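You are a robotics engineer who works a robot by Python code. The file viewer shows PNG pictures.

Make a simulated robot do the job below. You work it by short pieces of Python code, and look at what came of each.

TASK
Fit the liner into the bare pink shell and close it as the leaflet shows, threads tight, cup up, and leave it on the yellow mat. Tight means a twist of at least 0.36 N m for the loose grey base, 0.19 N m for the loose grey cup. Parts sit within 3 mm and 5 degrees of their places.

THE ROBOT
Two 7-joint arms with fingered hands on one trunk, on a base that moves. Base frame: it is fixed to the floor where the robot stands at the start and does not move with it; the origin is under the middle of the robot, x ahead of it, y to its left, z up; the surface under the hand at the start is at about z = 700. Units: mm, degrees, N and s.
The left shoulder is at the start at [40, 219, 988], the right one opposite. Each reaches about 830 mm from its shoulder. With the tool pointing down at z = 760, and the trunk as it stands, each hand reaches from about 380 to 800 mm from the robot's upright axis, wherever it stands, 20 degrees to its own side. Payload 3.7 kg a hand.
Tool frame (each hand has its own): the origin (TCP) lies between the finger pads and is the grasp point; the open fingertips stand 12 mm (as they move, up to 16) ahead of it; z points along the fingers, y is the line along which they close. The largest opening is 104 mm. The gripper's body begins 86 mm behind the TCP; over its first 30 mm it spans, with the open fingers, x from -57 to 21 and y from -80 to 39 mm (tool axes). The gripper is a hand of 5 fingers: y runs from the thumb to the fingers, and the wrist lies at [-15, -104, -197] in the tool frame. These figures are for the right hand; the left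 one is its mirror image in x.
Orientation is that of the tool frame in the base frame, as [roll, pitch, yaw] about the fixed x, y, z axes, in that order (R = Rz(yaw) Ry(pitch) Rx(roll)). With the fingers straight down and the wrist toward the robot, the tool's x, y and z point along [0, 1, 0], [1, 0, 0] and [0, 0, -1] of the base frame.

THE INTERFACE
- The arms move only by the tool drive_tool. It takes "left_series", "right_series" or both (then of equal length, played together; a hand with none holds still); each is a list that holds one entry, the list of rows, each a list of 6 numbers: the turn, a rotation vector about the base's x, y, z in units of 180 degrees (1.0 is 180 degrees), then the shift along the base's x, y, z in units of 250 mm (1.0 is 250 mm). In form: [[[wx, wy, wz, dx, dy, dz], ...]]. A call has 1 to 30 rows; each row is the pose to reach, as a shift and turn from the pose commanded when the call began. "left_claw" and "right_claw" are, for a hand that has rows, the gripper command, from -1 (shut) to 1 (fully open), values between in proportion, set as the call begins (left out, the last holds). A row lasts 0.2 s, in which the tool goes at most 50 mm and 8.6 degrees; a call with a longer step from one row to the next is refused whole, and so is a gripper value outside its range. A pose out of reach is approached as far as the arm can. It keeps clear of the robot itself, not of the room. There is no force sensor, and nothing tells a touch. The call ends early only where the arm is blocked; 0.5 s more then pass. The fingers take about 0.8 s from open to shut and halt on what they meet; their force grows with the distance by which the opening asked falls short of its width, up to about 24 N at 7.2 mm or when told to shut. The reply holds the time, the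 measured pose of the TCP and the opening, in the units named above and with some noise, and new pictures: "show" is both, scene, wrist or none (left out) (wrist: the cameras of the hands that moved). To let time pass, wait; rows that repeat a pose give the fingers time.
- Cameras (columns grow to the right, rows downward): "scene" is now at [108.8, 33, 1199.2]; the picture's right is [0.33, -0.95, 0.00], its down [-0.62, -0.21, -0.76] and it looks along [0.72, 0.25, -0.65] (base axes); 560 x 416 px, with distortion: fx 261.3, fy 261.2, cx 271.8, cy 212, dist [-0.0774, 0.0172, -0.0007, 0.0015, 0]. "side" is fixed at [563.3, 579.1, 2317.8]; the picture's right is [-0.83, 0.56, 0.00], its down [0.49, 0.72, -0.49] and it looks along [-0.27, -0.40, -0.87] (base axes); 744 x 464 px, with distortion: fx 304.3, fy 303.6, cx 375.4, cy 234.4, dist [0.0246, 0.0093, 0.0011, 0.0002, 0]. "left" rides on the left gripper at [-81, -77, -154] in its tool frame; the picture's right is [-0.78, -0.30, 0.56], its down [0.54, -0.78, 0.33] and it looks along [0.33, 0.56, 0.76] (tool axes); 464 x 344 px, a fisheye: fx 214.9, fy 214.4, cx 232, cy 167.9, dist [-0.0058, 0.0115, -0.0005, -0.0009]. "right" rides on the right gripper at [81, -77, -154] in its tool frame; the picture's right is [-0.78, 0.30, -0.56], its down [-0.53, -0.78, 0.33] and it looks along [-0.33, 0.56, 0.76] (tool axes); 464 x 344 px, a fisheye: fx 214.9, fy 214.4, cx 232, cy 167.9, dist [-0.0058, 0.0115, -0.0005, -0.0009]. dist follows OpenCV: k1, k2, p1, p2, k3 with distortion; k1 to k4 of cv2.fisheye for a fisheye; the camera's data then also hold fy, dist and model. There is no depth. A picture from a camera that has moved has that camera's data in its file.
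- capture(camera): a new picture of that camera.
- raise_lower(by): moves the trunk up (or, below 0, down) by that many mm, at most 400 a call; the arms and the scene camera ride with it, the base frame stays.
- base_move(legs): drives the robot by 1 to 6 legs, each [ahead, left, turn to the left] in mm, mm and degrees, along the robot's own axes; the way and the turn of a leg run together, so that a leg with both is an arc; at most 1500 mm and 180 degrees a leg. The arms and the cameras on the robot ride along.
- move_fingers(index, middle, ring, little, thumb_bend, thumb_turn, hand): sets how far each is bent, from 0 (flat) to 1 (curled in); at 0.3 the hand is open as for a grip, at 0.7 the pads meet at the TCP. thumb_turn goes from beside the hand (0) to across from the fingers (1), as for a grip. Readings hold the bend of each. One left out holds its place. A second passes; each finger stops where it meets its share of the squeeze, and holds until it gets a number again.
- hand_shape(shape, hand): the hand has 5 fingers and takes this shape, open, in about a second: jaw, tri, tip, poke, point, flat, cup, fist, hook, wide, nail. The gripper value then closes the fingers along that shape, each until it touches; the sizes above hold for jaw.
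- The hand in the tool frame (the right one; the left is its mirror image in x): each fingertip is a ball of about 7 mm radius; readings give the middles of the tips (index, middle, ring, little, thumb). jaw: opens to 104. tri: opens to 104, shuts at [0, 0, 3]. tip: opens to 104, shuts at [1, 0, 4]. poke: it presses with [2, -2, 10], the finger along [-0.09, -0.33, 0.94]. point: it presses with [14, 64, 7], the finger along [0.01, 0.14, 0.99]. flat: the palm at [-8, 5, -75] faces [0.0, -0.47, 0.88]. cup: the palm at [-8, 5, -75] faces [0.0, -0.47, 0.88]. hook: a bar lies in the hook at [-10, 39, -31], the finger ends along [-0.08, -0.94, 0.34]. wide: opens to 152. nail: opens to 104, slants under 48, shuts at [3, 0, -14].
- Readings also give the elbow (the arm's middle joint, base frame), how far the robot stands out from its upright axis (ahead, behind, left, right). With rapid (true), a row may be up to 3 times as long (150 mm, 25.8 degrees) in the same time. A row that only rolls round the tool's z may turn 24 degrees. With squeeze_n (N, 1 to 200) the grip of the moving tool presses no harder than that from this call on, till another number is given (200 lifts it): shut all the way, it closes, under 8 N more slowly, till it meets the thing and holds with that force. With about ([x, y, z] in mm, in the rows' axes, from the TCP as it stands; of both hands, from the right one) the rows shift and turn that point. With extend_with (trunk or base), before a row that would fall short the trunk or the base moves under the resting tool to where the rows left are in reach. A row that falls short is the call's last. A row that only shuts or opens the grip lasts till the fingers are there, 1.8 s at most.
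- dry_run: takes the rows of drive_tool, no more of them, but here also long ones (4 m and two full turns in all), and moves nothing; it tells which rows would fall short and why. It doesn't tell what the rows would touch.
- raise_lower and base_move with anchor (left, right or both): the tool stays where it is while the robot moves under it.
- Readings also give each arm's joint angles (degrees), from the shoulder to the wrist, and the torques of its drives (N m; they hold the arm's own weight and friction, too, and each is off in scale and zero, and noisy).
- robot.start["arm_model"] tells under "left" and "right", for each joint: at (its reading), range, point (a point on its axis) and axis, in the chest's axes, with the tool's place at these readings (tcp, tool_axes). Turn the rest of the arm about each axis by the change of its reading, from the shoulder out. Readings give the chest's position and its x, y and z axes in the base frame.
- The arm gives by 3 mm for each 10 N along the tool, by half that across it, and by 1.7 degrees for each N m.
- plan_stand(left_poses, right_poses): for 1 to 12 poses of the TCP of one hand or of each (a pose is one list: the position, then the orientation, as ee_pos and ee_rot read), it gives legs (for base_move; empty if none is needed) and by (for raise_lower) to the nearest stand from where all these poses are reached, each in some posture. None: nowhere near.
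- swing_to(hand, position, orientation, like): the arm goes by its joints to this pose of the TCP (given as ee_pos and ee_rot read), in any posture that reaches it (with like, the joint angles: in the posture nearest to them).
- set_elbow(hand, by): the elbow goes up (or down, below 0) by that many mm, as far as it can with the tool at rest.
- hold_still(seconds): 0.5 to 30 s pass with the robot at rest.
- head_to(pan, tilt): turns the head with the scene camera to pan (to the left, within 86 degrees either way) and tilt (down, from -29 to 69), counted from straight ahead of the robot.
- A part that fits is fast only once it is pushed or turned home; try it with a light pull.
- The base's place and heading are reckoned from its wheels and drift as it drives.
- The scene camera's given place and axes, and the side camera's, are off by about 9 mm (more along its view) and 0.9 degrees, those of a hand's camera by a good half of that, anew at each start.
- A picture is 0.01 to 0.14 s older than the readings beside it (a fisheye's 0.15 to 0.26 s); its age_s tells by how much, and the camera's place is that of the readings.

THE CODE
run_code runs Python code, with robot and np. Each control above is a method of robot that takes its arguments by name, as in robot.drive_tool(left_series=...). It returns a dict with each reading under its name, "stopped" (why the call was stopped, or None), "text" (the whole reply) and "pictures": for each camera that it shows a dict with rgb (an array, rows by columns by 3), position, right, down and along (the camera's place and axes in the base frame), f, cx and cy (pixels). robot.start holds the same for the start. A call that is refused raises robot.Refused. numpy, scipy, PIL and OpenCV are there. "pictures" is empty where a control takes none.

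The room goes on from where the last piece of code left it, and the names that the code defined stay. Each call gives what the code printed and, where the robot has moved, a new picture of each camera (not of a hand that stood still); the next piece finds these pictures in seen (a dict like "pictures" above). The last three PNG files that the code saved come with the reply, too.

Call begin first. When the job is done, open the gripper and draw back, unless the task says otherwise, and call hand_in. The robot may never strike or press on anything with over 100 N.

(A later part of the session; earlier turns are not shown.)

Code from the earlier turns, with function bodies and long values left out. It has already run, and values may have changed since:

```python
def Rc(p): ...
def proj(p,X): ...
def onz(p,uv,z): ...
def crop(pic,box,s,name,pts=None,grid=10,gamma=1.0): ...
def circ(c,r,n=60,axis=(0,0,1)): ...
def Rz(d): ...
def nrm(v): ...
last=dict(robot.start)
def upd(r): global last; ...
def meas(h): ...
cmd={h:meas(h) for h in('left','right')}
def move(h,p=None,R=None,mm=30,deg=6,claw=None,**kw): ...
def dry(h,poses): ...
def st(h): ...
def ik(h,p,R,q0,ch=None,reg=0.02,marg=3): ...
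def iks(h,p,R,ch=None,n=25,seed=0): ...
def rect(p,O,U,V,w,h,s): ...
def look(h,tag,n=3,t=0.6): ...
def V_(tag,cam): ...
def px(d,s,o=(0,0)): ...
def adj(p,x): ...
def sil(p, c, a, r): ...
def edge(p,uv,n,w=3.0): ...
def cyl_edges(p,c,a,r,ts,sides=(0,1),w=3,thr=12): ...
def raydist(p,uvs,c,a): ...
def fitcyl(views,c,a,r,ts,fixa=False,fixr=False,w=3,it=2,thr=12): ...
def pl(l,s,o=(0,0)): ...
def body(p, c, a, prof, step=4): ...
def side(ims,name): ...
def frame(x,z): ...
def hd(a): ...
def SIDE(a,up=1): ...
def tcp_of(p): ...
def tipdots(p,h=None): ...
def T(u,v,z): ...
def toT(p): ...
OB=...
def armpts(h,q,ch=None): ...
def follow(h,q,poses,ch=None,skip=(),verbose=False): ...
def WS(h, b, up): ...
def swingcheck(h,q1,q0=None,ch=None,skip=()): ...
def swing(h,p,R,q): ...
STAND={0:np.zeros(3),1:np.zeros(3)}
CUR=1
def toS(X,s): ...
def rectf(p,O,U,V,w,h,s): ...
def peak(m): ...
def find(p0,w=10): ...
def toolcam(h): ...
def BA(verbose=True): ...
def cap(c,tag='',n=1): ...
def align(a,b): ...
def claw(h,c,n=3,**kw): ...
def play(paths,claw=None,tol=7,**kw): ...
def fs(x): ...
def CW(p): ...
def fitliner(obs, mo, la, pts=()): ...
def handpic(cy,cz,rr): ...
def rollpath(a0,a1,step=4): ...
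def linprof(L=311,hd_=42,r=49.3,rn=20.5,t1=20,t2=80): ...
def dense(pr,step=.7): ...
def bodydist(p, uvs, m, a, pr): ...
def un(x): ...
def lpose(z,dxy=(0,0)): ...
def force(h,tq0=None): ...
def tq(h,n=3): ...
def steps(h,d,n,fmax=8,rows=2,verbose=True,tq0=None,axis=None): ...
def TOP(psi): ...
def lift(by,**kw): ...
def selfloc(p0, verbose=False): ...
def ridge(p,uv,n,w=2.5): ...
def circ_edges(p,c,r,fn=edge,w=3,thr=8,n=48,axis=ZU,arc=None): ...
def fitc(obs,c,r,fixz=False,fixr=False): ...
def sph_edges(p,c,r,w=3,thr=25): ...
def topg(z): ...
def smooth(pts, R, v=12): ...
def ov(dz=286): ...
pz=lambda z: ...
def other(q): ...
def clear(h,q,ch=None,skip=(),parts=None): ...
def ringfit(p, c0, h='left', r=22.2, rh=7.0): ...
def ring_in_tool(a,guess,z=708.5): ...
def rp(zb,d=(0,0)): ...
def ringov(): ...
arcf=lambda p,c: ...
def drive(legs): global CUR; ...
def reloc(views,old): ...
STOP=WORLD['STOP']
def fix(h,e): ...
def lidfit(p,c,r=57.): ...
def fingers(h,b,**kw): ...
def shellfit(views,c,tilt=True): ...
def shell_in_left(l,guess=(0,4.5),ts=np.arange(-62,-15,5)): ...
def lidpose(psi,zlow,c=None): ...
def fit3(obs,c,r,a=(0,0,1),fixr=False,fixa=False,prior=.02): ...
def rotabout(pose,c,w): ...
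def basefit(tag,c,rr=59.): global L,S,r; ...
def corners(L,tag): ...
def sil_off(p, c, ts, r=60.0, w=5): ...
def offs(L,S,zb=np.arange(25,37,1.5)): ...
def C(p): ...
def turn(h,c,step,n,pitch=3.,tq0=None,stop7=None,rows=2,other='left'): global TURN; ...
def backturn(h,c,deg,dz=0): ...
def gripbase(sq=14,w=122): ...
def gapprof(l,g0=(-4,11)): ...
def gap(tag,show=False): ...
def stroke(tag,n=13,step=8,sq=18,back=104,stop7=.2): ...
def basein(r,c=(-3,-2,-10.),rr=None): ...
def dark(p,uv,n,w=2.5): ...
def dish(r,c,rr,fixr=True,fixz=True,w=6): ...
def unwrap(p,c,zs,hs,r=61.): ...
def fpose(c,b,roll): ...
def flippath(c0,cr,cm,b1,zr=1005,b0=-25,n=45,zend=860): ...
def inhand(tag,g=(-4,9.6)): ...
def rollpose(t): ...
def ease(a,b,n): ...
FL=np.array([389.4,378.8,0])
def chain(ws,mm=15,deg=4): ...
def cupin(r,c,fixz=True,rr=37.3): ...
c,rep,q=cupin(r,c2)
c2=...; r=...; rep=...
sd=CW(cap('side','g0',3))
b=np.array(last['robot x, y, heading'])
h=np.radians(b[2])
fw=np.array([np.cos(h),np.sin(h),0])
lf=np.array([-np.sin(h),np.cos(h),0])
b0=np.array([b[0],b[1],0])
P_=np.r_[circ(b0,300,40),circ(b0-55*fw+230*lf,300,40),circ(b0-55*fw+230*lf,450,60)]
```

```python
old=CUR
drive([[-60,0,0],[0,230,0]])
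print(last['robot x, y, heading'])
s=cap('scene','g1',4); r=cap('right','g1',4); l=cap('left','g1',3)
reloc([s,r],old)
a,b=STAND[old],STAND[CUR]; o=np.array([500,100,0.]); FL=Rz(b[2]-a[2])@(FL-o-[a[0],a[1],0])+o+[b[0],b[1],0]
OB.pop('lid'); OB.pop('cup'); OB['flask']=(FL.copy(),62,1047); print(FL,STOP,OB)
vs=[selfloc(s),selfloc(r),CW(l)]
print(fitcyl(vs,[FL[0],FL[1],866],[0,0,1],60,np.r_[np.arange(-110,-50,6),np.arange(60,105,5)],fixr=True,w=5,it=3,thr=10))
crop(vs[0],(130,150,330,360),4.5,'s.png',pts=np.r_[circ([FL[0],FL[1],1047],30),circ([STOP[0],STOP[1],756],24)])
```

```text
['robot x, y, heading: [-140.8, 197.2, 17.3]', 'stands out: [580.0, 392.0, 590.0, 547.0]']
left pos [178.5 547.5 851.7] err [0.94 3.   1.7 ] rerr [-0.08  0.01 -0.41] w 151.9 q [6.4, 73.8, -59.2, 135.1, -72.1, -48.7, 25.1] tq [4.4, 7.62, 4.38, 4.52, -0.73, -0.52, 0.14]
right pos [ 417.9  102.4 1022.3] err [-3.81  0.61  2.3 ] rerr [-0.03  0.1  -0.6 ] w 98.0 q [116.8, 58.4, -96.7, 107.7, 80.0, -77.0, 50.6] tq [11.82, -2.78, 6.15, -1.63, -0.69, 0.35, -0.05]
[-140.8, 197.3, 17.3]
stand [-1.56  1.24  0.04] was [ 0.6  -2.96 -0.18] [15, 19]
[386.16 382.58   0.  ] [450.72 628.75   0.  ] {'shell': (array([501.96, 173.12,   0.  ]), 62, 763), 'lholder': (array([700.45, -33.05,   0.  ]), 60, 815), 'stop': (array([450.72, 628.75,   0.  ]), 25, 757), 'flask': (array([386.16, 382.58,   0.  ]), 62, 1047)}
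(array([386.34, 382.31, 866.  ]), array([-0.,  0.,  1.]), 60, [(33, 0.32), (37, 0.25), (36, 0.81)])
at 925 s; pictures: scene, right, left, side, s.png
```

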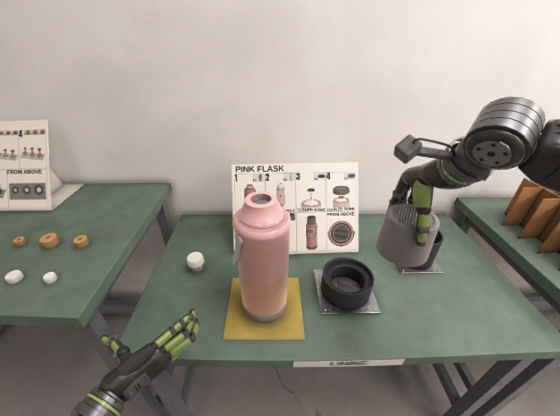

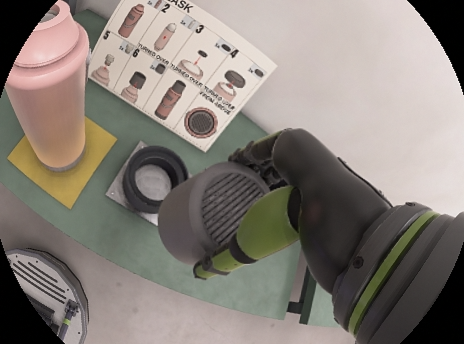

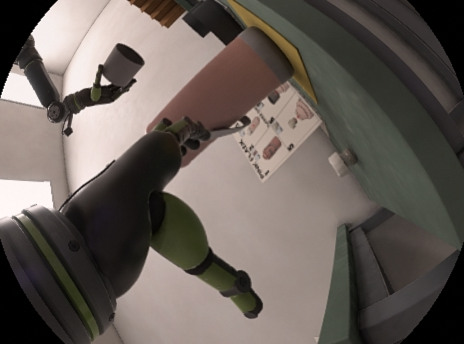

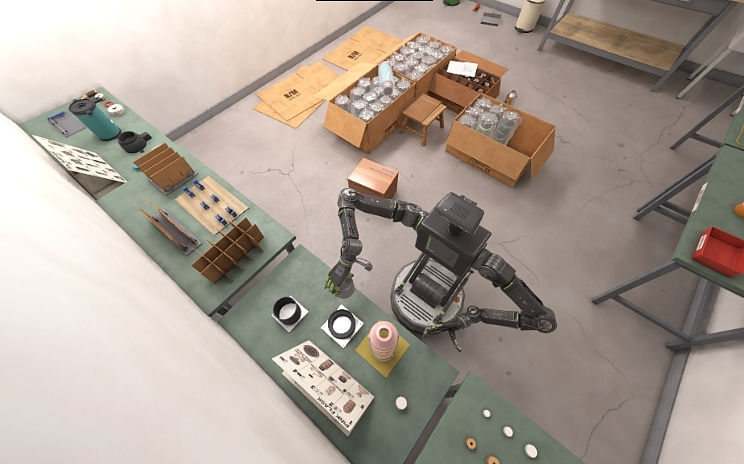

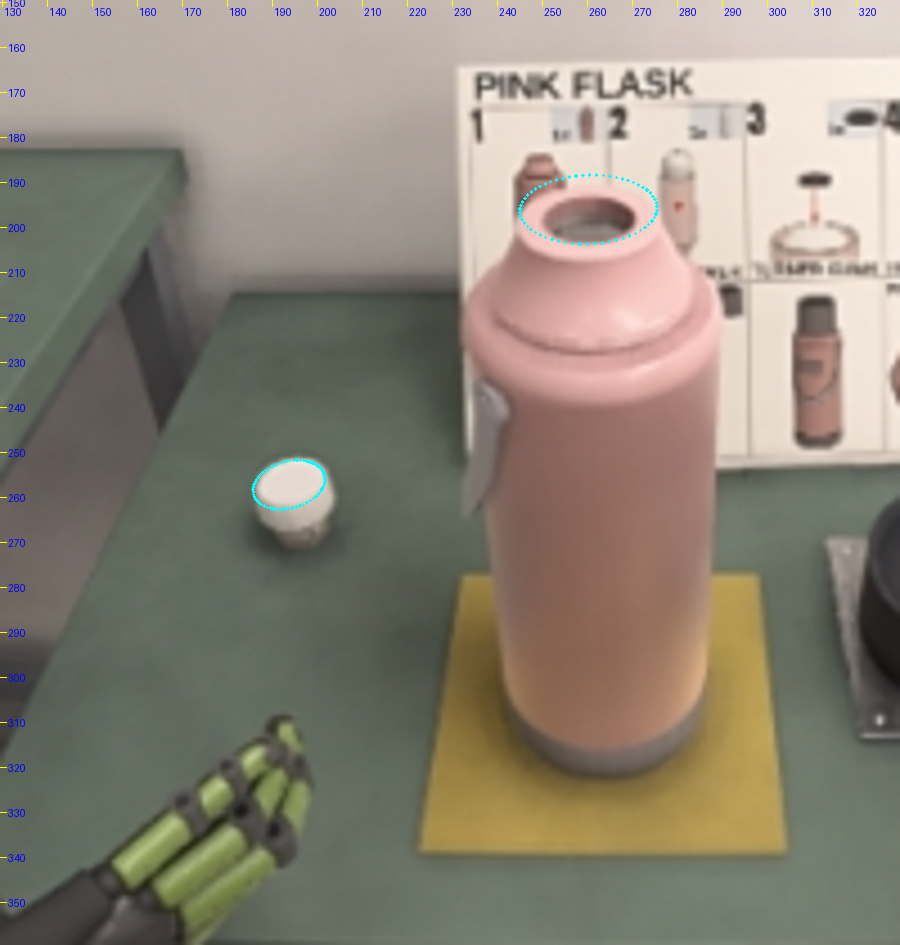

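```python
FL=np.array([386.3,382.4,0]); OB['flask']=(FL.copy(),75,1047)
for h in cmd: cmd[h]=(cmd[h][0],Rz(-.5)@cmd[h][1])
q0=np.array(last['left_joint angles']); R=cmd['left'][1]; tp=toT(cmd['left'][0]); print(tp)
for psi in(-30,-15,0):
    for m,q,e in iks('left',T(560,470,920),TOP(psi),n=14)[:3]:
        if q[0]<0: continue
        q2,mm,cl,Q=follow('left',q,chain([(T(560,470,920),TOP(psi)),(np.array([STOP[0],STOP[1],850]),TOP(psi)),(np.array([STOP[0],STOP[1],748]),TOP(psi)),(np.array([STOP[0],STOP[1],1120]),TOP(psi)),(np.array([FL[0],FL[1],1120]),TOP(psi)),(np.array([FL[0],FL[1],1055]),TOP(psi))]),skip=('stop','flask'))
        print(psi,round(m),q.round(0),swingcheck('left',q),'->',None if q2 is None else q2.round(0),round(mm),cl)
for psi in(-15,0):
    ws=[cmd['left'],(T(400,470,920),R),(T(480,470,940),fpose([0,0,0],-20,250)[1]),(T(560,470,920),TOP(psi))]
    q,mm,cl,Q=follow('left',q0,chain(ws)); print(psi,None if q is None else q.round(0),round(mm,1),cl); print(np.array(Q)[::5].round(0))
```

```text
[329.   468.79 850.  ]
0.0 [331. 469. 853.] (76, 'fing', 'tableL')
0.12 [ 416.  537. 1096.] (79, 'cam', 'tableL')
0.25 [ 343.  665. 1298.] (166, 'fore', 'tableL')
0.38 [ 192.  818. 1350.] (140, 'upper', 'tableL')
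0.5 [  88.  942. 1241.] (111, 'upper', 'tableL')
0.62 [ 112.  982. 1053.] (133, 'upper', 'tableL')
0.75 [257. 909. 900.] (30, 'fing', 'tableL')
0.88 [441. 726. 855.] (-12, 'fing', 'tableL')
1.0 [560. 470. 920.] (88, 'cam', 'flask')
-30 9 [118. -14. 136.  70. -91. -59. -85.] None -> None -1 (42, 'fing', 'table')
0.0 [331. 469. 853.] (76, 'fing', 'tableL')
0.12 [381. 425. 867.] (50, 'fing', 'flask')
0.25 [429. 397. 875.] (6, 'fing', 'flask')
0.38 [477. 390. 878.] (-24, 'fing', 'flask')
0.5 [523. 402. 881.] (-12, 'fing', 'flask')
0.62 [559. 426. 886.] (33, 'fing', 'flask')
0.75 [578. 451. 894.] (75, 'fing', 'flask')
0.88 [578. 468. 904.] (89, 'fore', 'tableL')
1.0 [560. 470. 920.] (88, 'cam', 'flask')
-30 9 [  62.   23.  -18.   70. -135.   91.  163.] None -> None -1 (42, 'fing', 'table')
0.0 [331. 469. 853.] (76, 'fing', 'tableL')
0.12 [362. 489. 766.] (36, 'fing', 'table')
0.25 [377. 491. 697.] (-12, 'fing', 'table')
0.38 [385. 485. 654.] (-12, 'fing', 'table')
0.5 [396. 479. 643.] (-12, 'hand', 'table')
0.62 [417. 475. 663.] (-12, 'fing', 'table')
0.75 [452. 473. 714.] (-12, 'fing', 'table')
0.88 [503. 471. 798.] (42, 'fing', 'stop')
1.0 [560. 470. 920.] (88, 'cam', 'flask')
-30 5 [ 120.   33. -142.   70.  140.  -34.  -19.] None -> None -1 (42, 'fing', 'table')
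0.0 [331. 469. 853.] (76, 'fing', 'tableL')
0.12 [364. 432. 845.] (69, 'fing', 'flask')
0.25 [393. 385. 842.] (32, 'fing', 'flask')
0.38 [414. 338. 837.] (-4, 'fing', 'flask')
0.5 [432. 304. 829.] (-27, 'fing', 'flask')
0.62 [452. 295. 818.] (-15, 'fing', 'flask')
0.75 [482. 322. 818.] (13, 'fing', 'flask')
0.88 [522. 383. 847.] (34, 'cam', 'flask')
1.0 [560. 470. 920.] (61, 'cam', 'flask')
-15 10 [ 120.   35. -136.   76.  -69.   35. -162.] None -> None -1 (71, 'fing', 'table')
0.0 [331. 469. 853.] (76, 'fing', 'tableL')
0.12 [371. 433. 875.] (66, 'fing', 'flask')
0.25 [403. 396. 890.] (34, 'fing', 'flask')
0.38 [431. 364. 893.] (12, 'fing', 'flask')
0.5 [459. 346. 886.] (21, 'fing', 'flask')
0.62 [490. 349. 875.] (22, 'fing', 'flask')
0.75 [521. 374. 872.] (36, 'fing', 'flask')
0.88 [547. 417. 885.] (55, 'cam', 'flask')
1.0 [560. 470. 920.] (61, 'cam', 'flask')
-15 8 [  76.   40.  -59.   76. -116.   73. -164.] None -> None -1 (71, 'fing', 'table')
0.0 [331. 469. 853.] (76, 'fing', 'tableL')
0.12 [ 416.  528. 1097.] (87, 'cam', 'tableL')
0.25 [ 345.  650. 1301.] (166, 'fore', 'tableL')
0.38 [ 197.  803. 1359.] (133, 'upper', 'tableL')
0.5 [  96.  931. 1256.] (106, 'upper', 'tableL')
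0.62 [ 121.  978. 1072.] (138, 'upper', 'tableL')
0.75 [265. 909. 919.] (63, 'fing', 'tableL')
0.88 [446. 728. 870.] (4, 'fing', 'tableL')
1.0 [560. 470. 920.] (61, 'cam', 'flask')
-15 4 [120. -19. 135.  76. -90. -50. -73.] None -> None -1 (42, 'fing', 'table')
0.0 [331. 469. 853.] (76, 'fing', 'tableL')
0.12 [367. 427. 875.] (64, 'fing', 'flask')
0.25 [396. 385. 889.] (28, 'fing', 'flask')
0.38 [421. 351. 889.] (6, 'fing', 'flask')
0.5 [449. 333. 879.] (7, 'fing', 'flask')
0.62 [481. 337. 866.] (14, 'fing', 'flask')
0.75 [516. 365. 863.] (21, 'fing', 'flask')
0.88 [545. 412. 879.] (38, 'cam', 'flask')
1.0 [560. 470. 920.] (39, 'cam', 'flask')
0 27 [  77.   39.  -61.   79. -125.   77. -145.] None -> [  95.   14.  -63.   83. -124.  102. -122.] 3 (42, 'fing', 'table')
0.0 [331. 469. 853.] (76, 'fing', 'tableL')
0.12 [369. 423. 883.] (60, 'fing', 'flask')
0.25 [397. 380. 901.] (22, 'fing', 'flask')
0.38 [425. 347. 903.] (2, 'fing', 'flask')
0.5 [456. 332. 893.] (8, 'fing', 'flask')
0.62 [493. 340. 880.] (10, 'fing', 'flask')
0.75 [529. 370. 876.] (22, 'fing', 'flask')
0.88 [554. 418. 888.] (39, 'cam', 'flask')
1.0 [560. 470. 920.] (39, 'cam', 'flask')
0 21 [  69.   33.  -45.   79. -135.   85. -151.] None -> [  88.    9.  -52.   83. -135.  109. -128.] 1 (42, 'fing', 'table')
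0.0 [331. 469. 853.] (76, 'fing', 'tableL')
0.12 [370. 418. 893.] (55, 'fing', 'flask')
0.25 [399. 373. 918.] (14, 'fing', 'flask')
0.38 [429. 340. 924.] (-9, 'fing', 'flask')
0.5 [467. 328. 915.] (12, 'fing', 'flask')
0.62 [510. 342. 902.] (2, 'fing', 'flask')
0.75 [547. 377. 896.] (23, 'fing', 'flask')
0.88 [566. 425. 902.] (40, 'cam', 'flask')
1.0 [560. 470. 920.] (39, 'cam', 'flask')
0 12 [  62.   25.  -28.   79. -147.   92. -160.] None -> [  88.    9.  -52.   83. -135.  109. -127.] 1 (42, 'fing', 'table')
-15 [ 80.  41. -66.  76.  68. -70.  17.] 8.2 (58, 'fing', 'flask')
[[  8.  74. -58. 135. -69. -48.  24.]
 [ 19.  73. -54. 135. -50. -41.  14.]
 [ 24.  72. -49. 133. -38. -36.  23.]
 [ 25.  70. -45. 130. -29. -32.  36.]
 [ 27.  68. -41. 125. -20. -27.  47.]
 [ 29.  65. -38. 120. -10. -23.  57.]
 [ 58.  64. -59. 114.  29. -37.  39.]
 [ 71.  54. -64.  99.  54. -54.  26.]
 [ 80.  41. -66.  76.  68. -70.  17.]]
0 [ 76.  38. -58.  79.  53. -79.  34.] 8.2 (39, 'cam', 'flask')
[[  8.  74. -58. 135. -69. -48.  24.]
 [ 19.  73. -54. 135. -50. -41.  14.]
 [ 24.  72. -49. 133. -38. -36.  23.]
 [ 25.  70. -45. 130. -29. -32.  36.]
 [ 27.  68. -41. 125. -20. -27.  47.]
 [ 29.  65. -38. 120. -10. -23.  57.]
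 [ 52.  62. -53. 116.  21. -43.  44.]
 [ 65.  52. -57. 104.  40. -61.  38.]
 [ 74.  41. -58.  84.  52. -76.  35.]]
at 925 s; pictures: none, as the robot has not moved
```

```python
pS=np.array([STOP[0],STOP[1],0])
ws=[cmd['left'],(T(400,470,920),R),(T(480,470,940),fpose([0,0,0],-20,250)[1]),(T(560,470,920),TOP(0)),(pS+[0,0,850],TOP(5))]
q,mm,cl,Q=follow('left',q0,chain(ws)); print(q.round(0),mm,cl)
q1,mm,cl,Q=follow('left',q,chain([ws[-1],(pS+[0,0,746],TOP(5))]),skip=('stop',)); print(q1,mm,cl)
for psi in(-45,-30,-15):
    q2,mm,cl,Q=follow('left',q,chain([ws[-1],(T(590,470,1110),TOP(-10)),(FL+[0,0,1110],TOP(psi)),(FL+[0,0,1052],TOP(psi))]),skip=('stop','flask')); print(psi,q2,mm,cl)
print(dry('left',chain(ws,60,15))[:600])
ok=play({'left':chain(ws[:2],18,5)}); st('left')
ok=ok and play({'left':chain(ws[1:3],18,4.5)}); st('left')
ok=ok and play({'left':chain(ws[2:4],18,4.5)}); st('left')
```

```text
[ 73.  29. -61.  60.  48. -68.  33.] 8.244007446368585 (33, 'cam', 'flask')
[ 65.02  25.72 -63.4   52.93  43.8  -55.64  33.78] 48.70666579322494 (40, 'fing', 'table')
-45 [ 88.53  17.58 -52.96  78.36  72.66 -88.85   9.78] 21.96531092933401 (96, 'fing', 'tableL')
-30 [ 89.82  17.54 -55.97  82.51  65.51 -91.2   27.23] 20.01747410554789 (96, 'fing', 'tableL')
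-15 [ 91.53  15.98 -58.94  84.19  59.25 -96.09  43.34] 15.624510971037765 (96, 'fing', 'tableL')
every row is in reach
left fingertips at the last pose, as now bent (base frame): [[532.0, 657.0, 864.0], [525.0, 673.0, 864.0], [520.0, 688.0, 867.0], [508.0, 703.0, 888.0], [375.0, 600.0, 865.0]]
left pos [246.5 571.1 920.9] err [1.39 4.69 0.9 ] rerr [-0.08  0.01 -0.01] w 151.9 q [22.1, 73.0, -52.1, 134.5, -44.3, -38.7, 11.6] tq [6.3, 7.56, 5.71, 3.66, -0.57, -0.36, 0.1]
left pos [323.  592.8 940.4] err [1.39 3.   0.4 ] rerr [-0.29  0.11  0.23] w 151.9 q [28.9, 64.8, -37.3, 119.4, -8.0, -23.0, 55.3] tq [9.13, 7.7, 6.57, 2.51, -0.35, 0.46, 0.11]
left pos [400.3 615.6 919.8] err [ 2.18  2.41 -0.2 ] rerr [-0.22  0.04  0.1 ] w 151.9 q [75.1, 37.4, -57.0, 78.7, 52.5, -79.1, 32.9] tq [16.24, 0.78, 6.52, 1.85, -0.38, 0.75, 0.0]
at 935 s; pictures: scene, left, side
```

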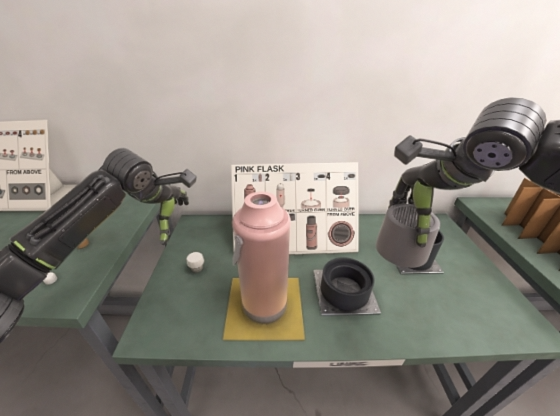

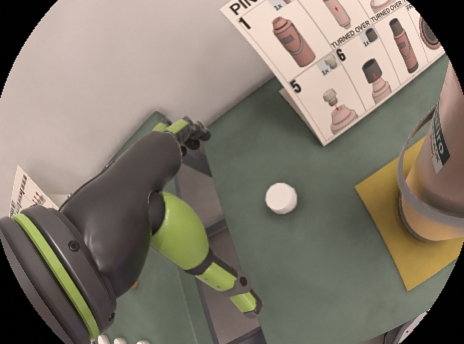

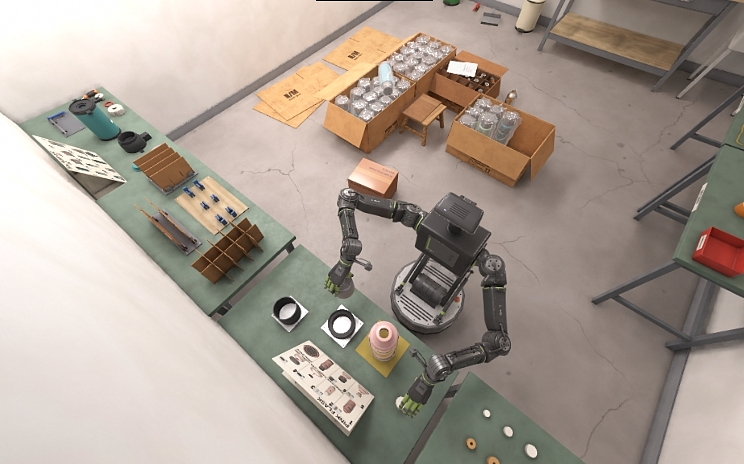

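```python
l0=look('left','h0',4)
upd(robot.hand_shape(shape='tri',hand='left')); claw('left',72/52-1,n=3,squeeze_n=15)
move('left',pS+[0,0,870],TOP(5),mm=15); move('left',pS+[0,0,815],mm=12)
l1=look('left','h1',4); s=cap('scene','h1',4)
vs=[selfloc(s),selfloc(l0),selfloc(l1)]
P_=circ([STOP[0],STOP[1],756],24,40)
ims=[]
for p in vs:
    u,v=proj(p,[STOP[0],STOP[1],740])[0]; w=int(55*p['f']/np.linalg.norm(p['position']-[STOP[0],STOP[1],740])); ims.append(crop(p,(int(u)-w,int(v)-w,int(u)+w,int(v)+w),260/w,None,pts=P_))
side(ims,'s.png')
p=V_('d0','left'); crop(p,(375,245,435,305),12,'st.png')
```

```text
left pos [400.4 615.4 920.1] err [2.28 2.21 0.1 ] rerr [-0.29 -0.09  0.1 ] w 151.9 q [75.1, 37.4, -57.0, 78.7, 52.4, -79.1, 32.9] tq [15.96, 1.25, 6.47, 2.14, -0.43, 0.7, 0.03]
left w 73.5 tips [[-9.6, 43.4, 3.7], [8.6, 43.5, 3.7], [25.7, -7.4, -55.6], [36.0, -7.9, -62.8], [0.0, -44.0, 3.4]] bend [0.42, 0.42, 0.95, 0.96, 0.42, 0.99]
left pos [452.3 630.8 816.7] err [1.58 2.05 1.7 ] rerr [-0.09 -0.04 -0.1 ] w 73.5 q [69.4, 27.6, -59.2, 58.7, 44.6, -65.1, 32.3] tq [17.37, 1.01, 5.28, 2.92, -0.35, 0.67, 0.04]
at 942 s; pictures: scene, left, side, s.png, st.png
```

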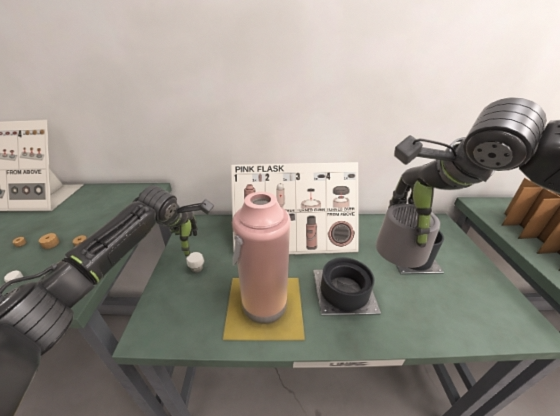

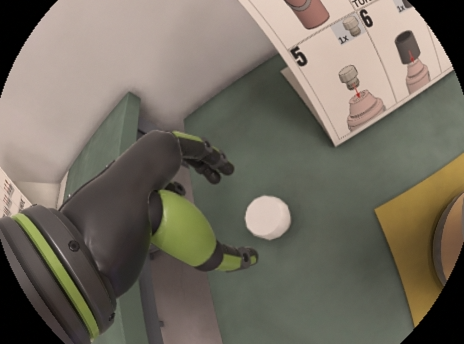

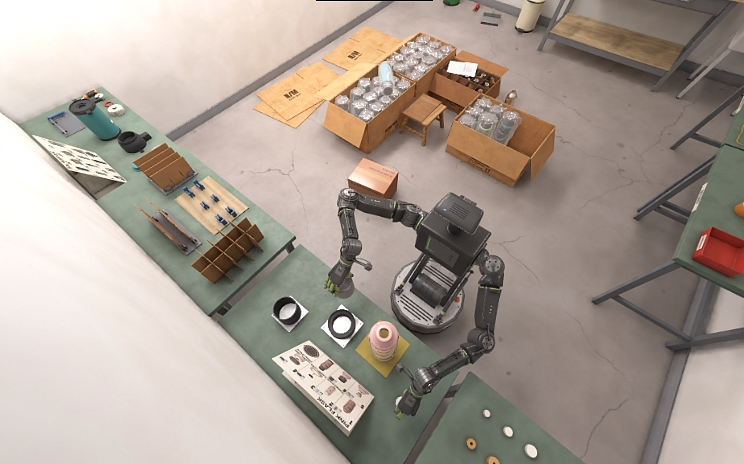

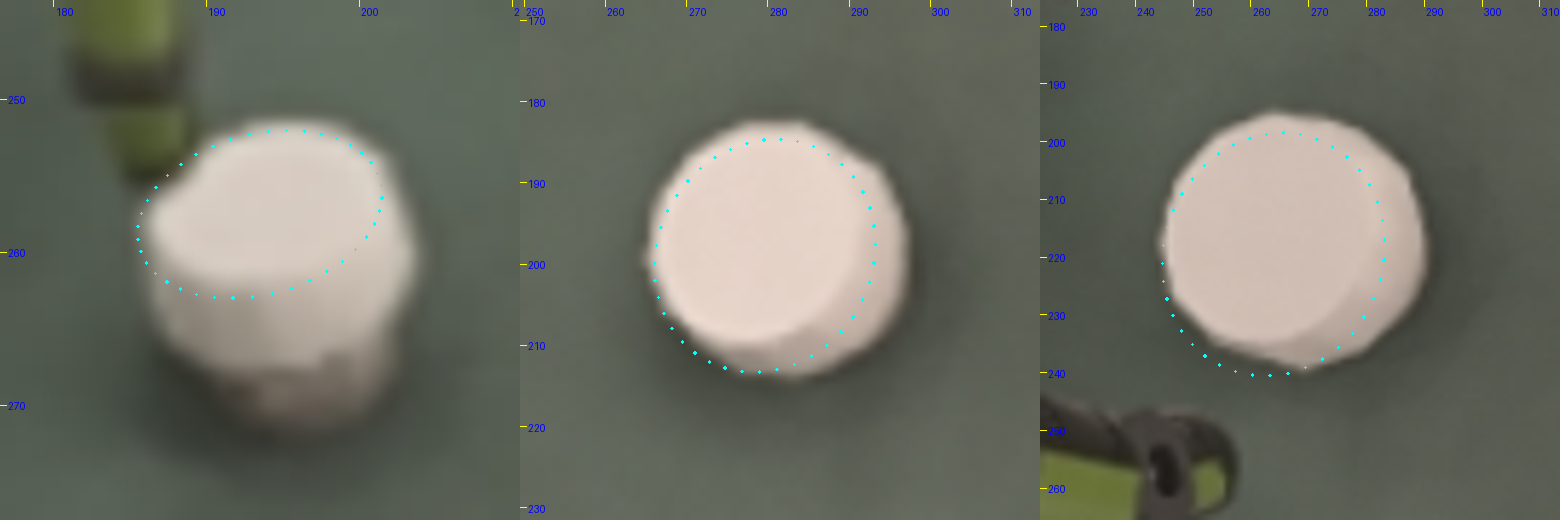

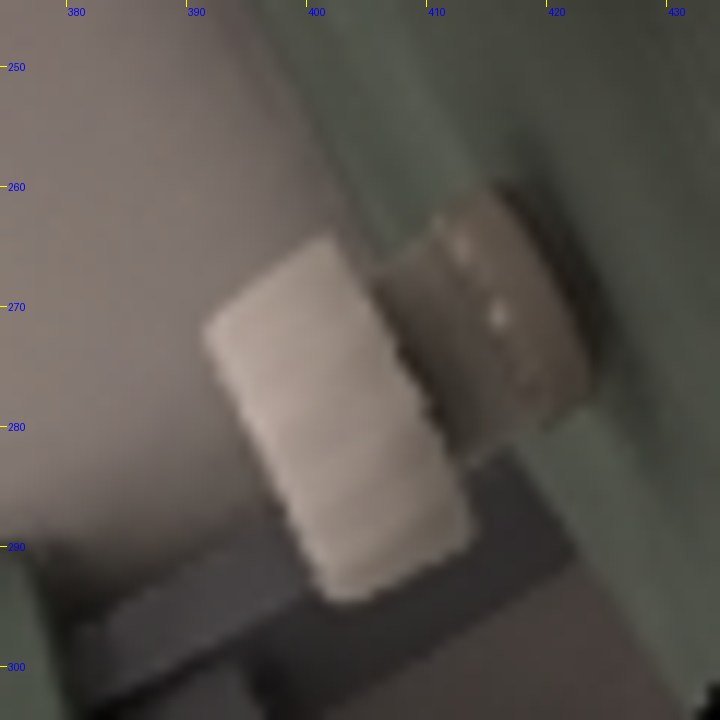

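```python
c=np.array(onz(vs[2],(263,215),756)).ravel(); rr=22.5
for it in range(3):
    c,rr,rep=fitc([(p,circ_edges(p,c,rr,edge,2,5)) for p in vs],c,rr); print(c,rr,rep)
STOP=np.array([c[0],c[1],0]); ZS=c[2]; RS=rr
def stopin(l,c,fixz=True):
    q=ringfit(l,None,'left'); c=np.array(c,float)
    for it in range(3):
        c,_,rep=fitc([(q,circ_edges(q,c,RS,edge,4 if it==0 else 2.5,5,60))],c,RS,fixz=fixz,fixr=True)
    return c,rep,q
R=cmd['left'][1]; pm=meas('left')[0]; g=R.T@(c-pm); ct,rep,q=stopin(l1,g); print(g,ct,rep)
move('left',cmd['left'][0]+R@np.array([ct[0],ct[1],0])+[0,0,-35],mm=8)
l2=look('left','h2',4); ct2,rep,q2=stopin(l2,[0,0,meas('left')[0][2]-ZS]); print(ct2,rep)
side([crop(q,(200,150,320,290),4.5,None,pts=circ(ct,RS)),crop(q2,(200,150,320,290),4.5,None,pts=circ(ct2,RS))],'s.png')
```

```text
[456.62 631.09 752.55] 23.224916978375692 [(46, 0.32), (43, 0.26), (38, 0.34)]
[456.54 631.18 752.59] 23.243305686033047 [(45, 0.3), (46, 0.27), (42, 0.36)]
[456.54 631.17 752.61] 23.241325933284767 [(45, 0.29), (46, 0.26), (42, 0.36)]
[-1.25  4.07 64.09] [-1.24  3.86 64.09] [(51, 0.27)]
left pos [455.2 631.1 781.2] err [0.44 2.06 1.2 ] rerr [-0.09 -0.04 -0.1 ] w 73.5 q [67.7, 26.1, -61.5, 54.5, 44.6, -59.9, 32.3] tq [17.35, 1.77, 5.23, 2.86, -0.32, 0.67, 0.05]
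[ 0.24 -0.27 28.59] [(54, 0.37)]
at 944 s; pictures: scene, left, side, s.png
```

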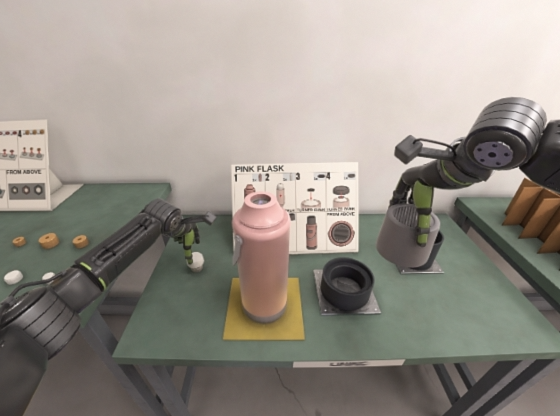

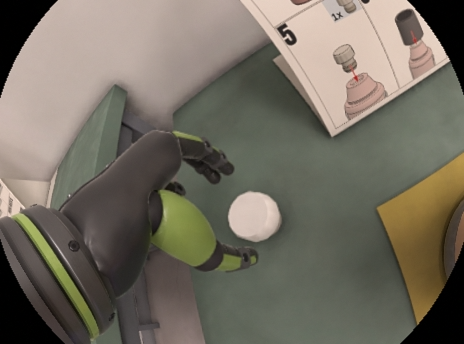

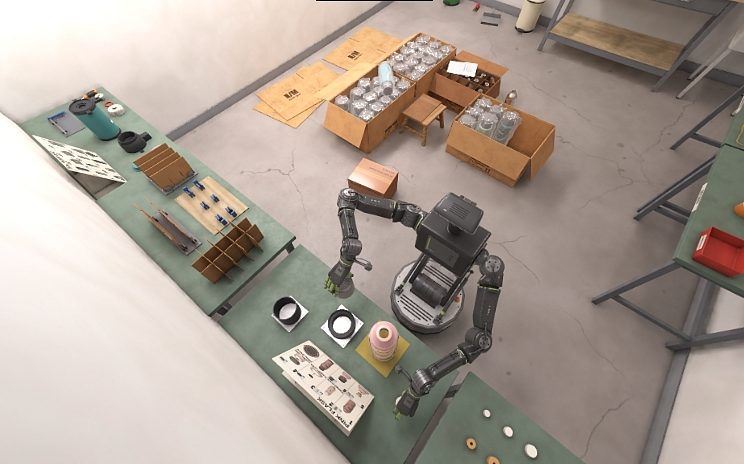

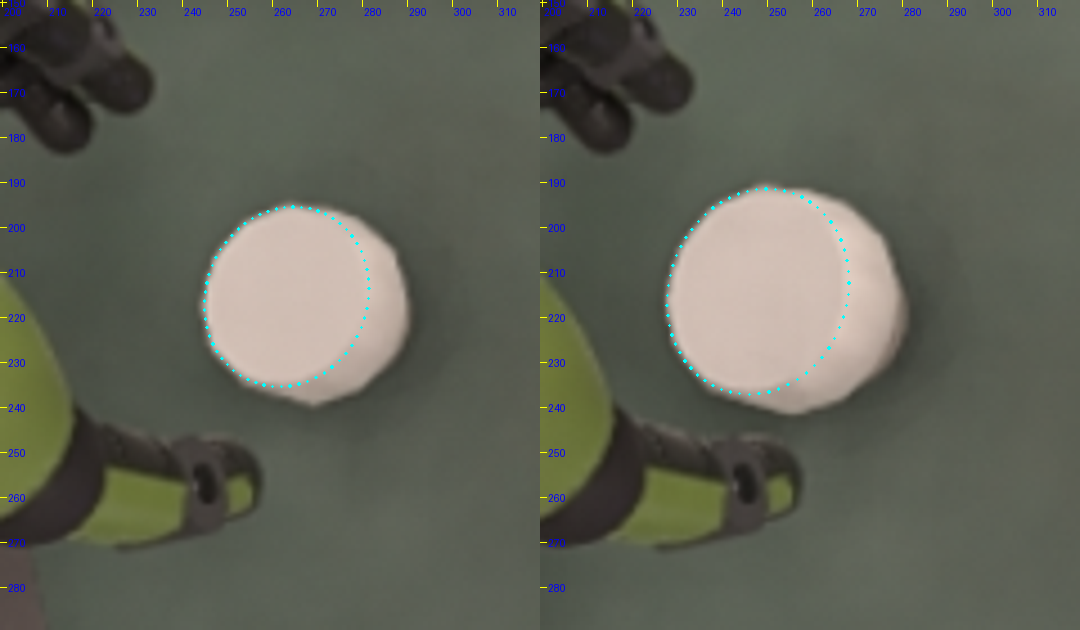

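```python
move('left',cmd['left'][0]+[0,0,-37.6],mm=6)
claw('left',56/52-1,n=3,squeeze_n=7)
claw('left',-1,n=5)
claw('left',-1,n=3,squeeze_n=18)
l3=look('left','h3',4); ct3,rep,q=stopin(l3,[0,0,meas('left')[0][2]-ZS]); print(ct3,rep)
if last['left_width']>38:
    move('left',cmd['left'][0]+[0,0,45],mm=6)
    l4=look('left','h4',4); ct4,rep,q2=stopin(l4,ct3); print(ct4,rep,last['left_fingertips']); s=cap('scene','h4',3)
    P_=np.r_[circ(ct4,RS,40),circ(ct4+[0,0,23],24.5,40),circ(ct4+[0,0,50],17,40)]
    side([crop(q,(180,150,300,290),4.5,None,pts=P_),crop(q2,(180,150,300,290),4.5,None,pts=P_),crop(s,(160,200,220,280),8,None)],'s.png')
```

```text
left w 55.8 tips [[-9.1, 34.8, 3.5], [9.4, 35.0, 3.7], [25.7, -7.4, -55.6], [37.3, -7.5, -62.5], [-0.2, -35.8, 3.5]] bend [0.48, 0.49, 0.95, 0.96, 0.48, 1.0]
left w 43.4 tips [[-10.0, 29.6, 3.9], [8.6, 28.2, 4.3], [23.0, -6.7, -62.4], [36.4, -8.5, -68.3], [-0.6, -30.5, 3.2]] bend [0.53, 0.54, 1.0, 1.0, 0.54, 1.0]
left w 40.3 tips [[-8.4, 28.2, 3.1], [9.4, 27.3, 2.6], [25.1, -4.3, -64.7], [37.4, -5.1, -71.6], [0.5, -30.0, 2.8]] bend [0.54, 0.55, 1.0, 1.0, 0.55, 1.0]
left pos [456.  631.8 742. ] err [ 1.24  2.76 -0.4 ] rerr [-0.09 -0.04 -0.1 ] w 40.1 q [64.9, 24.3, -61.6, 50.3, 43.3, -55.1, 31.7] tq [17.19, 1.39, 4.89, 3.1, -0.34, 0.67, 0.06]
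[ -1.07  -1.3  -10.61] [(57, 0.58)]
left pos [455.2 631.  788.5] err [0.44 1.96 1.1 ] rerr [-0.09 -0.04 -0.1 ] w 40.1 q [67.8, 26.2, -60.2, 55.3, 44.1, -61.2, 32.0] tq [17.36, 1.3, 5.07, 2.96, -0.34, 0.68, 0.05]
[ -1.3   -1.12 -10.61] [(57, 0.54)] [[-8.4, 28.2, 3.1], [9.4, 27.3, 2.6], [25.1, -4.3, -64.7], [37.4, -5.1, -71.6], [0.5, -30.0, 2.8]]
at 953 s; pictures: scene, left, side, s.png
```

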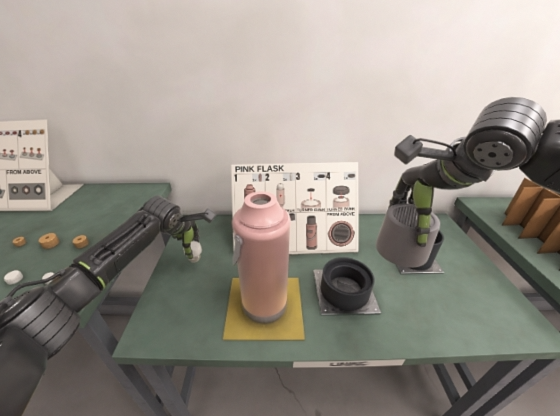

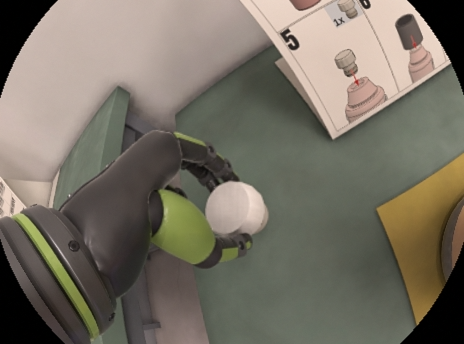

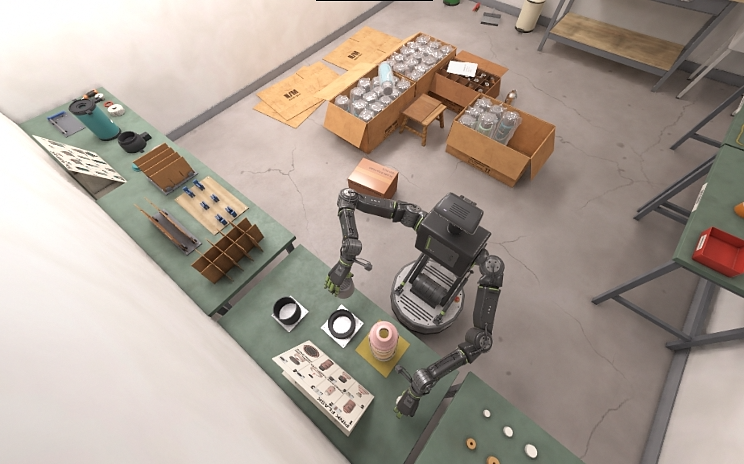

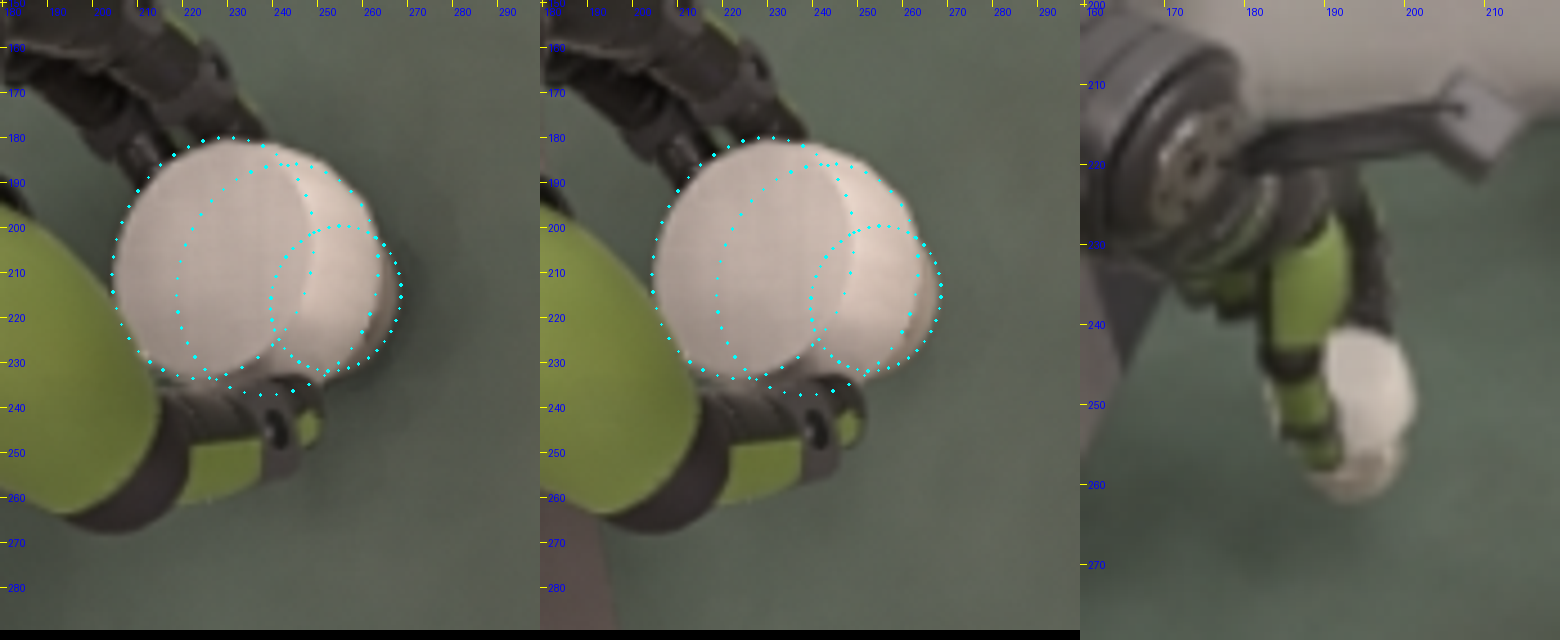

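```python
ST=np.array([-1.2,-.8,-10.]); OB.pop('stop',None)
RN=TOP(-30)
def stpose(zb,c=None,R=RN): c=FL if c is None else c; return np.array([c[0],c[1],zb])-R@(ST+[0,0,50]),R
play({'left':chain([cmd['left'],(pS+[0,0,860],TOP(5)),(T(590,470,1125),TOP(-10))],22,5)})
play({'left':chain([cmd['left'],stpose(1085)],18,4)})
l=look('left','i0',4); s=cap('scene','i0',4); r=cap('right','i0',4)
vs=[selfloc(s),selfloc(r),selfloc(l)]
P_=np.r_[circ([FL[0],FL[1],1041],19.5,40),circ([FL[0],FL[1],1041],30,40)]
ims=[]
for p in vs:
    u,v=proj(p,[FL[0],FL[1],1060])[0]; w=int(75*p['f']/np.linalg.norm(p['position']-[FL[0],FL[1],1060])); ims.append(crop(p,(int(u)-w,int(v)-w,int(u)+w,int(v)+w),290/w,None,pts=P_))
side(ims,'s.png')
```

```text
left pos [ 388.2  384.8 1127.7] err [0.85 1.41 2.7 ] rerr [0.04 0.19 0.1 ] w 39.1 q [98.7, 12.5, -51.5, 71.3, 67.3, -97.4, 22.3] tq [16.01, 0.25, 5.25, 1.05, -0.28, 0.74, 0.03]
at 961 s; pictures: scene, left, side, s.png
```

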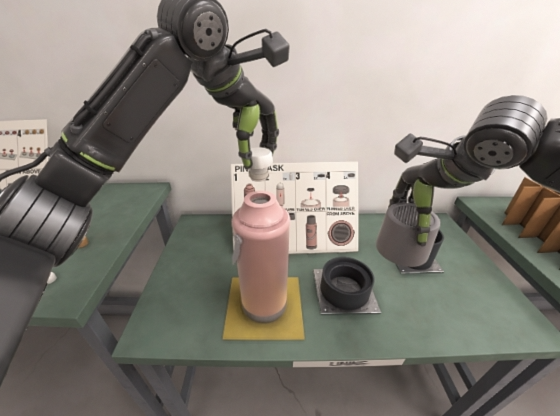

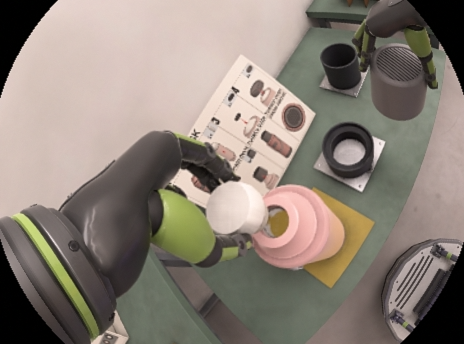

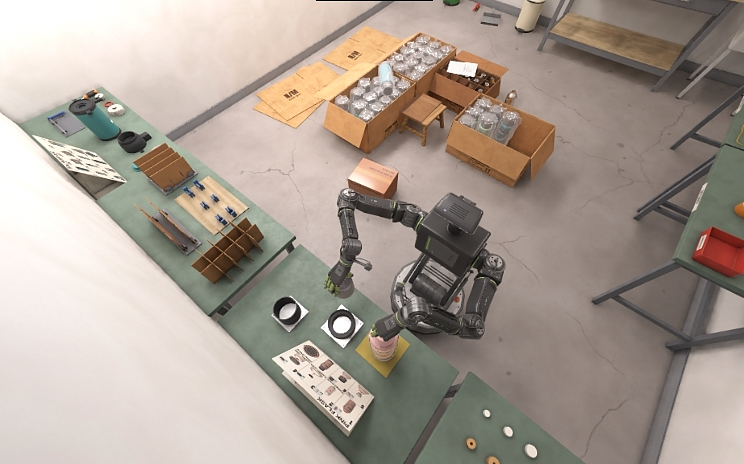

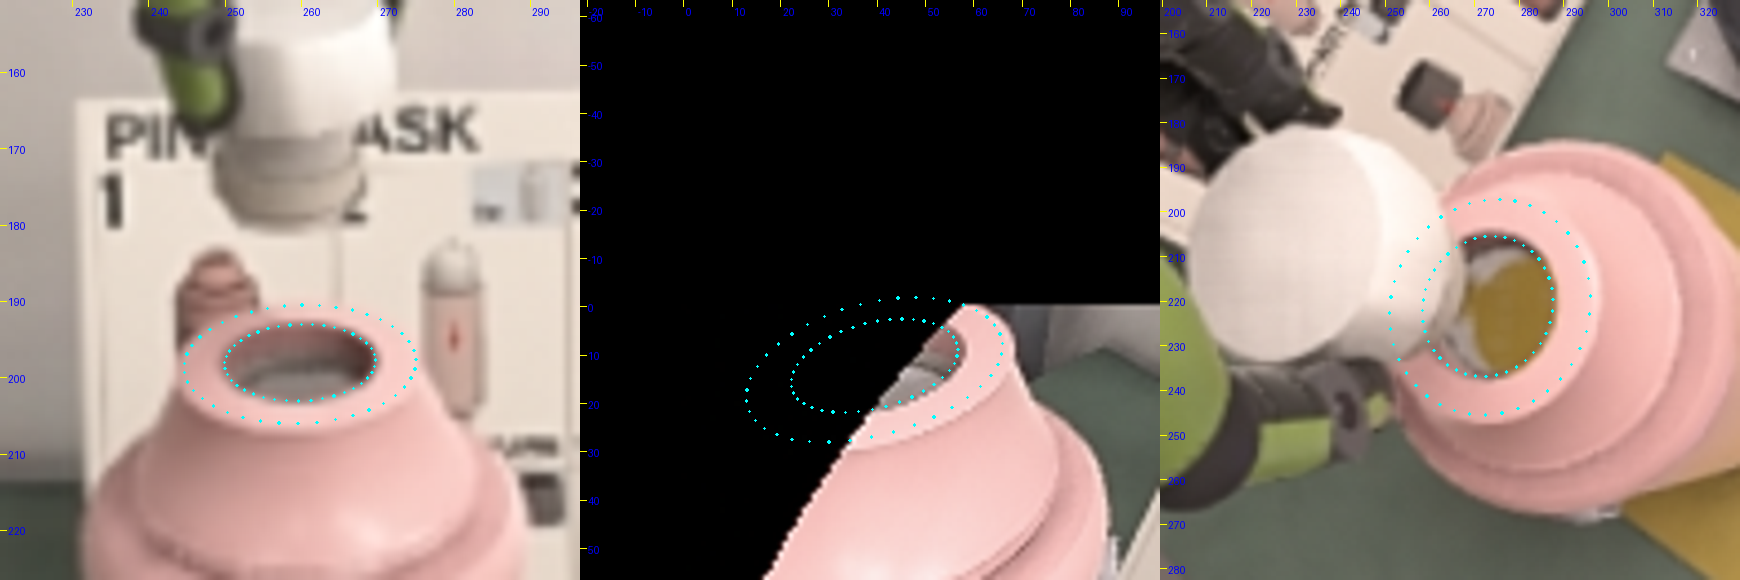

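```python
c=np.array([FL[0],FL[1],1041.]); rr=20.
vis=lambda p,c:(lambda X: True) if p['cam']!='left' else (lambda X:(X-c)[:2]@nrm(p['position']-c)[:2]>-8)
for it in range(3):
    c,rr,rep=fitc([(p,circ_edges(p,c,rr,edge,2,8,arc=vis(p,c))) for p in vs],c,rr); print(c,rr,rep)
NK,RH=c.copy(),rr
pm,Rm=meas('left'); q=ringfit(l,None,'left'); g=Rm.T@(NK-pm); print('from world',g)
for it in range(2): g,_,rep=fitc([(q,circ_edges(q,g,RH,edge,2,8,arc=lambda X:(X-g)[:2]@nrm(q['position']-g)[:2]>-8))],g,RH,fixz=True,fixr=True)
ct,rep2,_=stopin(l,ST); print('neck in tool',g,rep,'stopper',ct,rep2)
d=Rm@np.array([g[0]-ct[0],g[1]-ct[1],0]); print(d)
move('left',cmd['left'][0]+[d[0],d[1],-(g[2]-40-6)],mm=7)
l=look('left','i1',4); s=cap('scene','i1',4); r=cap('right','i1',4)
vs=[selfloc(s),selfloc(r),selfloc(l)]; pm,Rm=meas('left')
P_=np.r_[circ(NK,RH,40),circ(NK+[0,0,14],19,40),circ(NK+[0,0,33],24.5,40)]
ims=[]
for p in vs:
    u,v=proj(p,[FL[0],FL[1],1055])[0]; w=int(60*p['f']/np.linalg.norm(p['position']-[FL[0],FL[1],1060])); ims.append(crop(p,(int(u)-w,int(v)-w,int(u)+w,int(v)+w),290/w,None,pts=P_))
side(ims,'s.png')
```

```text
[ 386.55  382.41 1040.79] 20.68060989377854 [(48, 0.28), (19, 0.27), (38, 0.13)]
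[ 386.58  382.43 1040.78] 20.69236165905568 [(48, 0.27), (18, 0.23), (38, 0.13)]
[ 386.58  382.43 1040.78] 20.69213298556681 [(48, 0.27), (18, 0.23), (38, 0.13)]
from world [-2.67 -0.75 86.92]
neck in tool [-2.09 -0.82 86.92] [(39, 0.09)] stopper [ -1.73  -1.24 -10.  ] [(57, 0.45)]
[ 0.33 -0.45 -0.  ]
left pos [ 389.1  388.3 1086.3] err [1.42 5.36 2.22] rerr [0.04 0.19 0.1 ] w 39.1 q [93.4, 15.6, -53.6, 77.7, 66.4, -94.2, 24.6] tq [16.17, -0.55, 5.77, 0.95, -0.32, 0.72, 0.06]
at 963 s; pictures: scene, left, side, s.png
```

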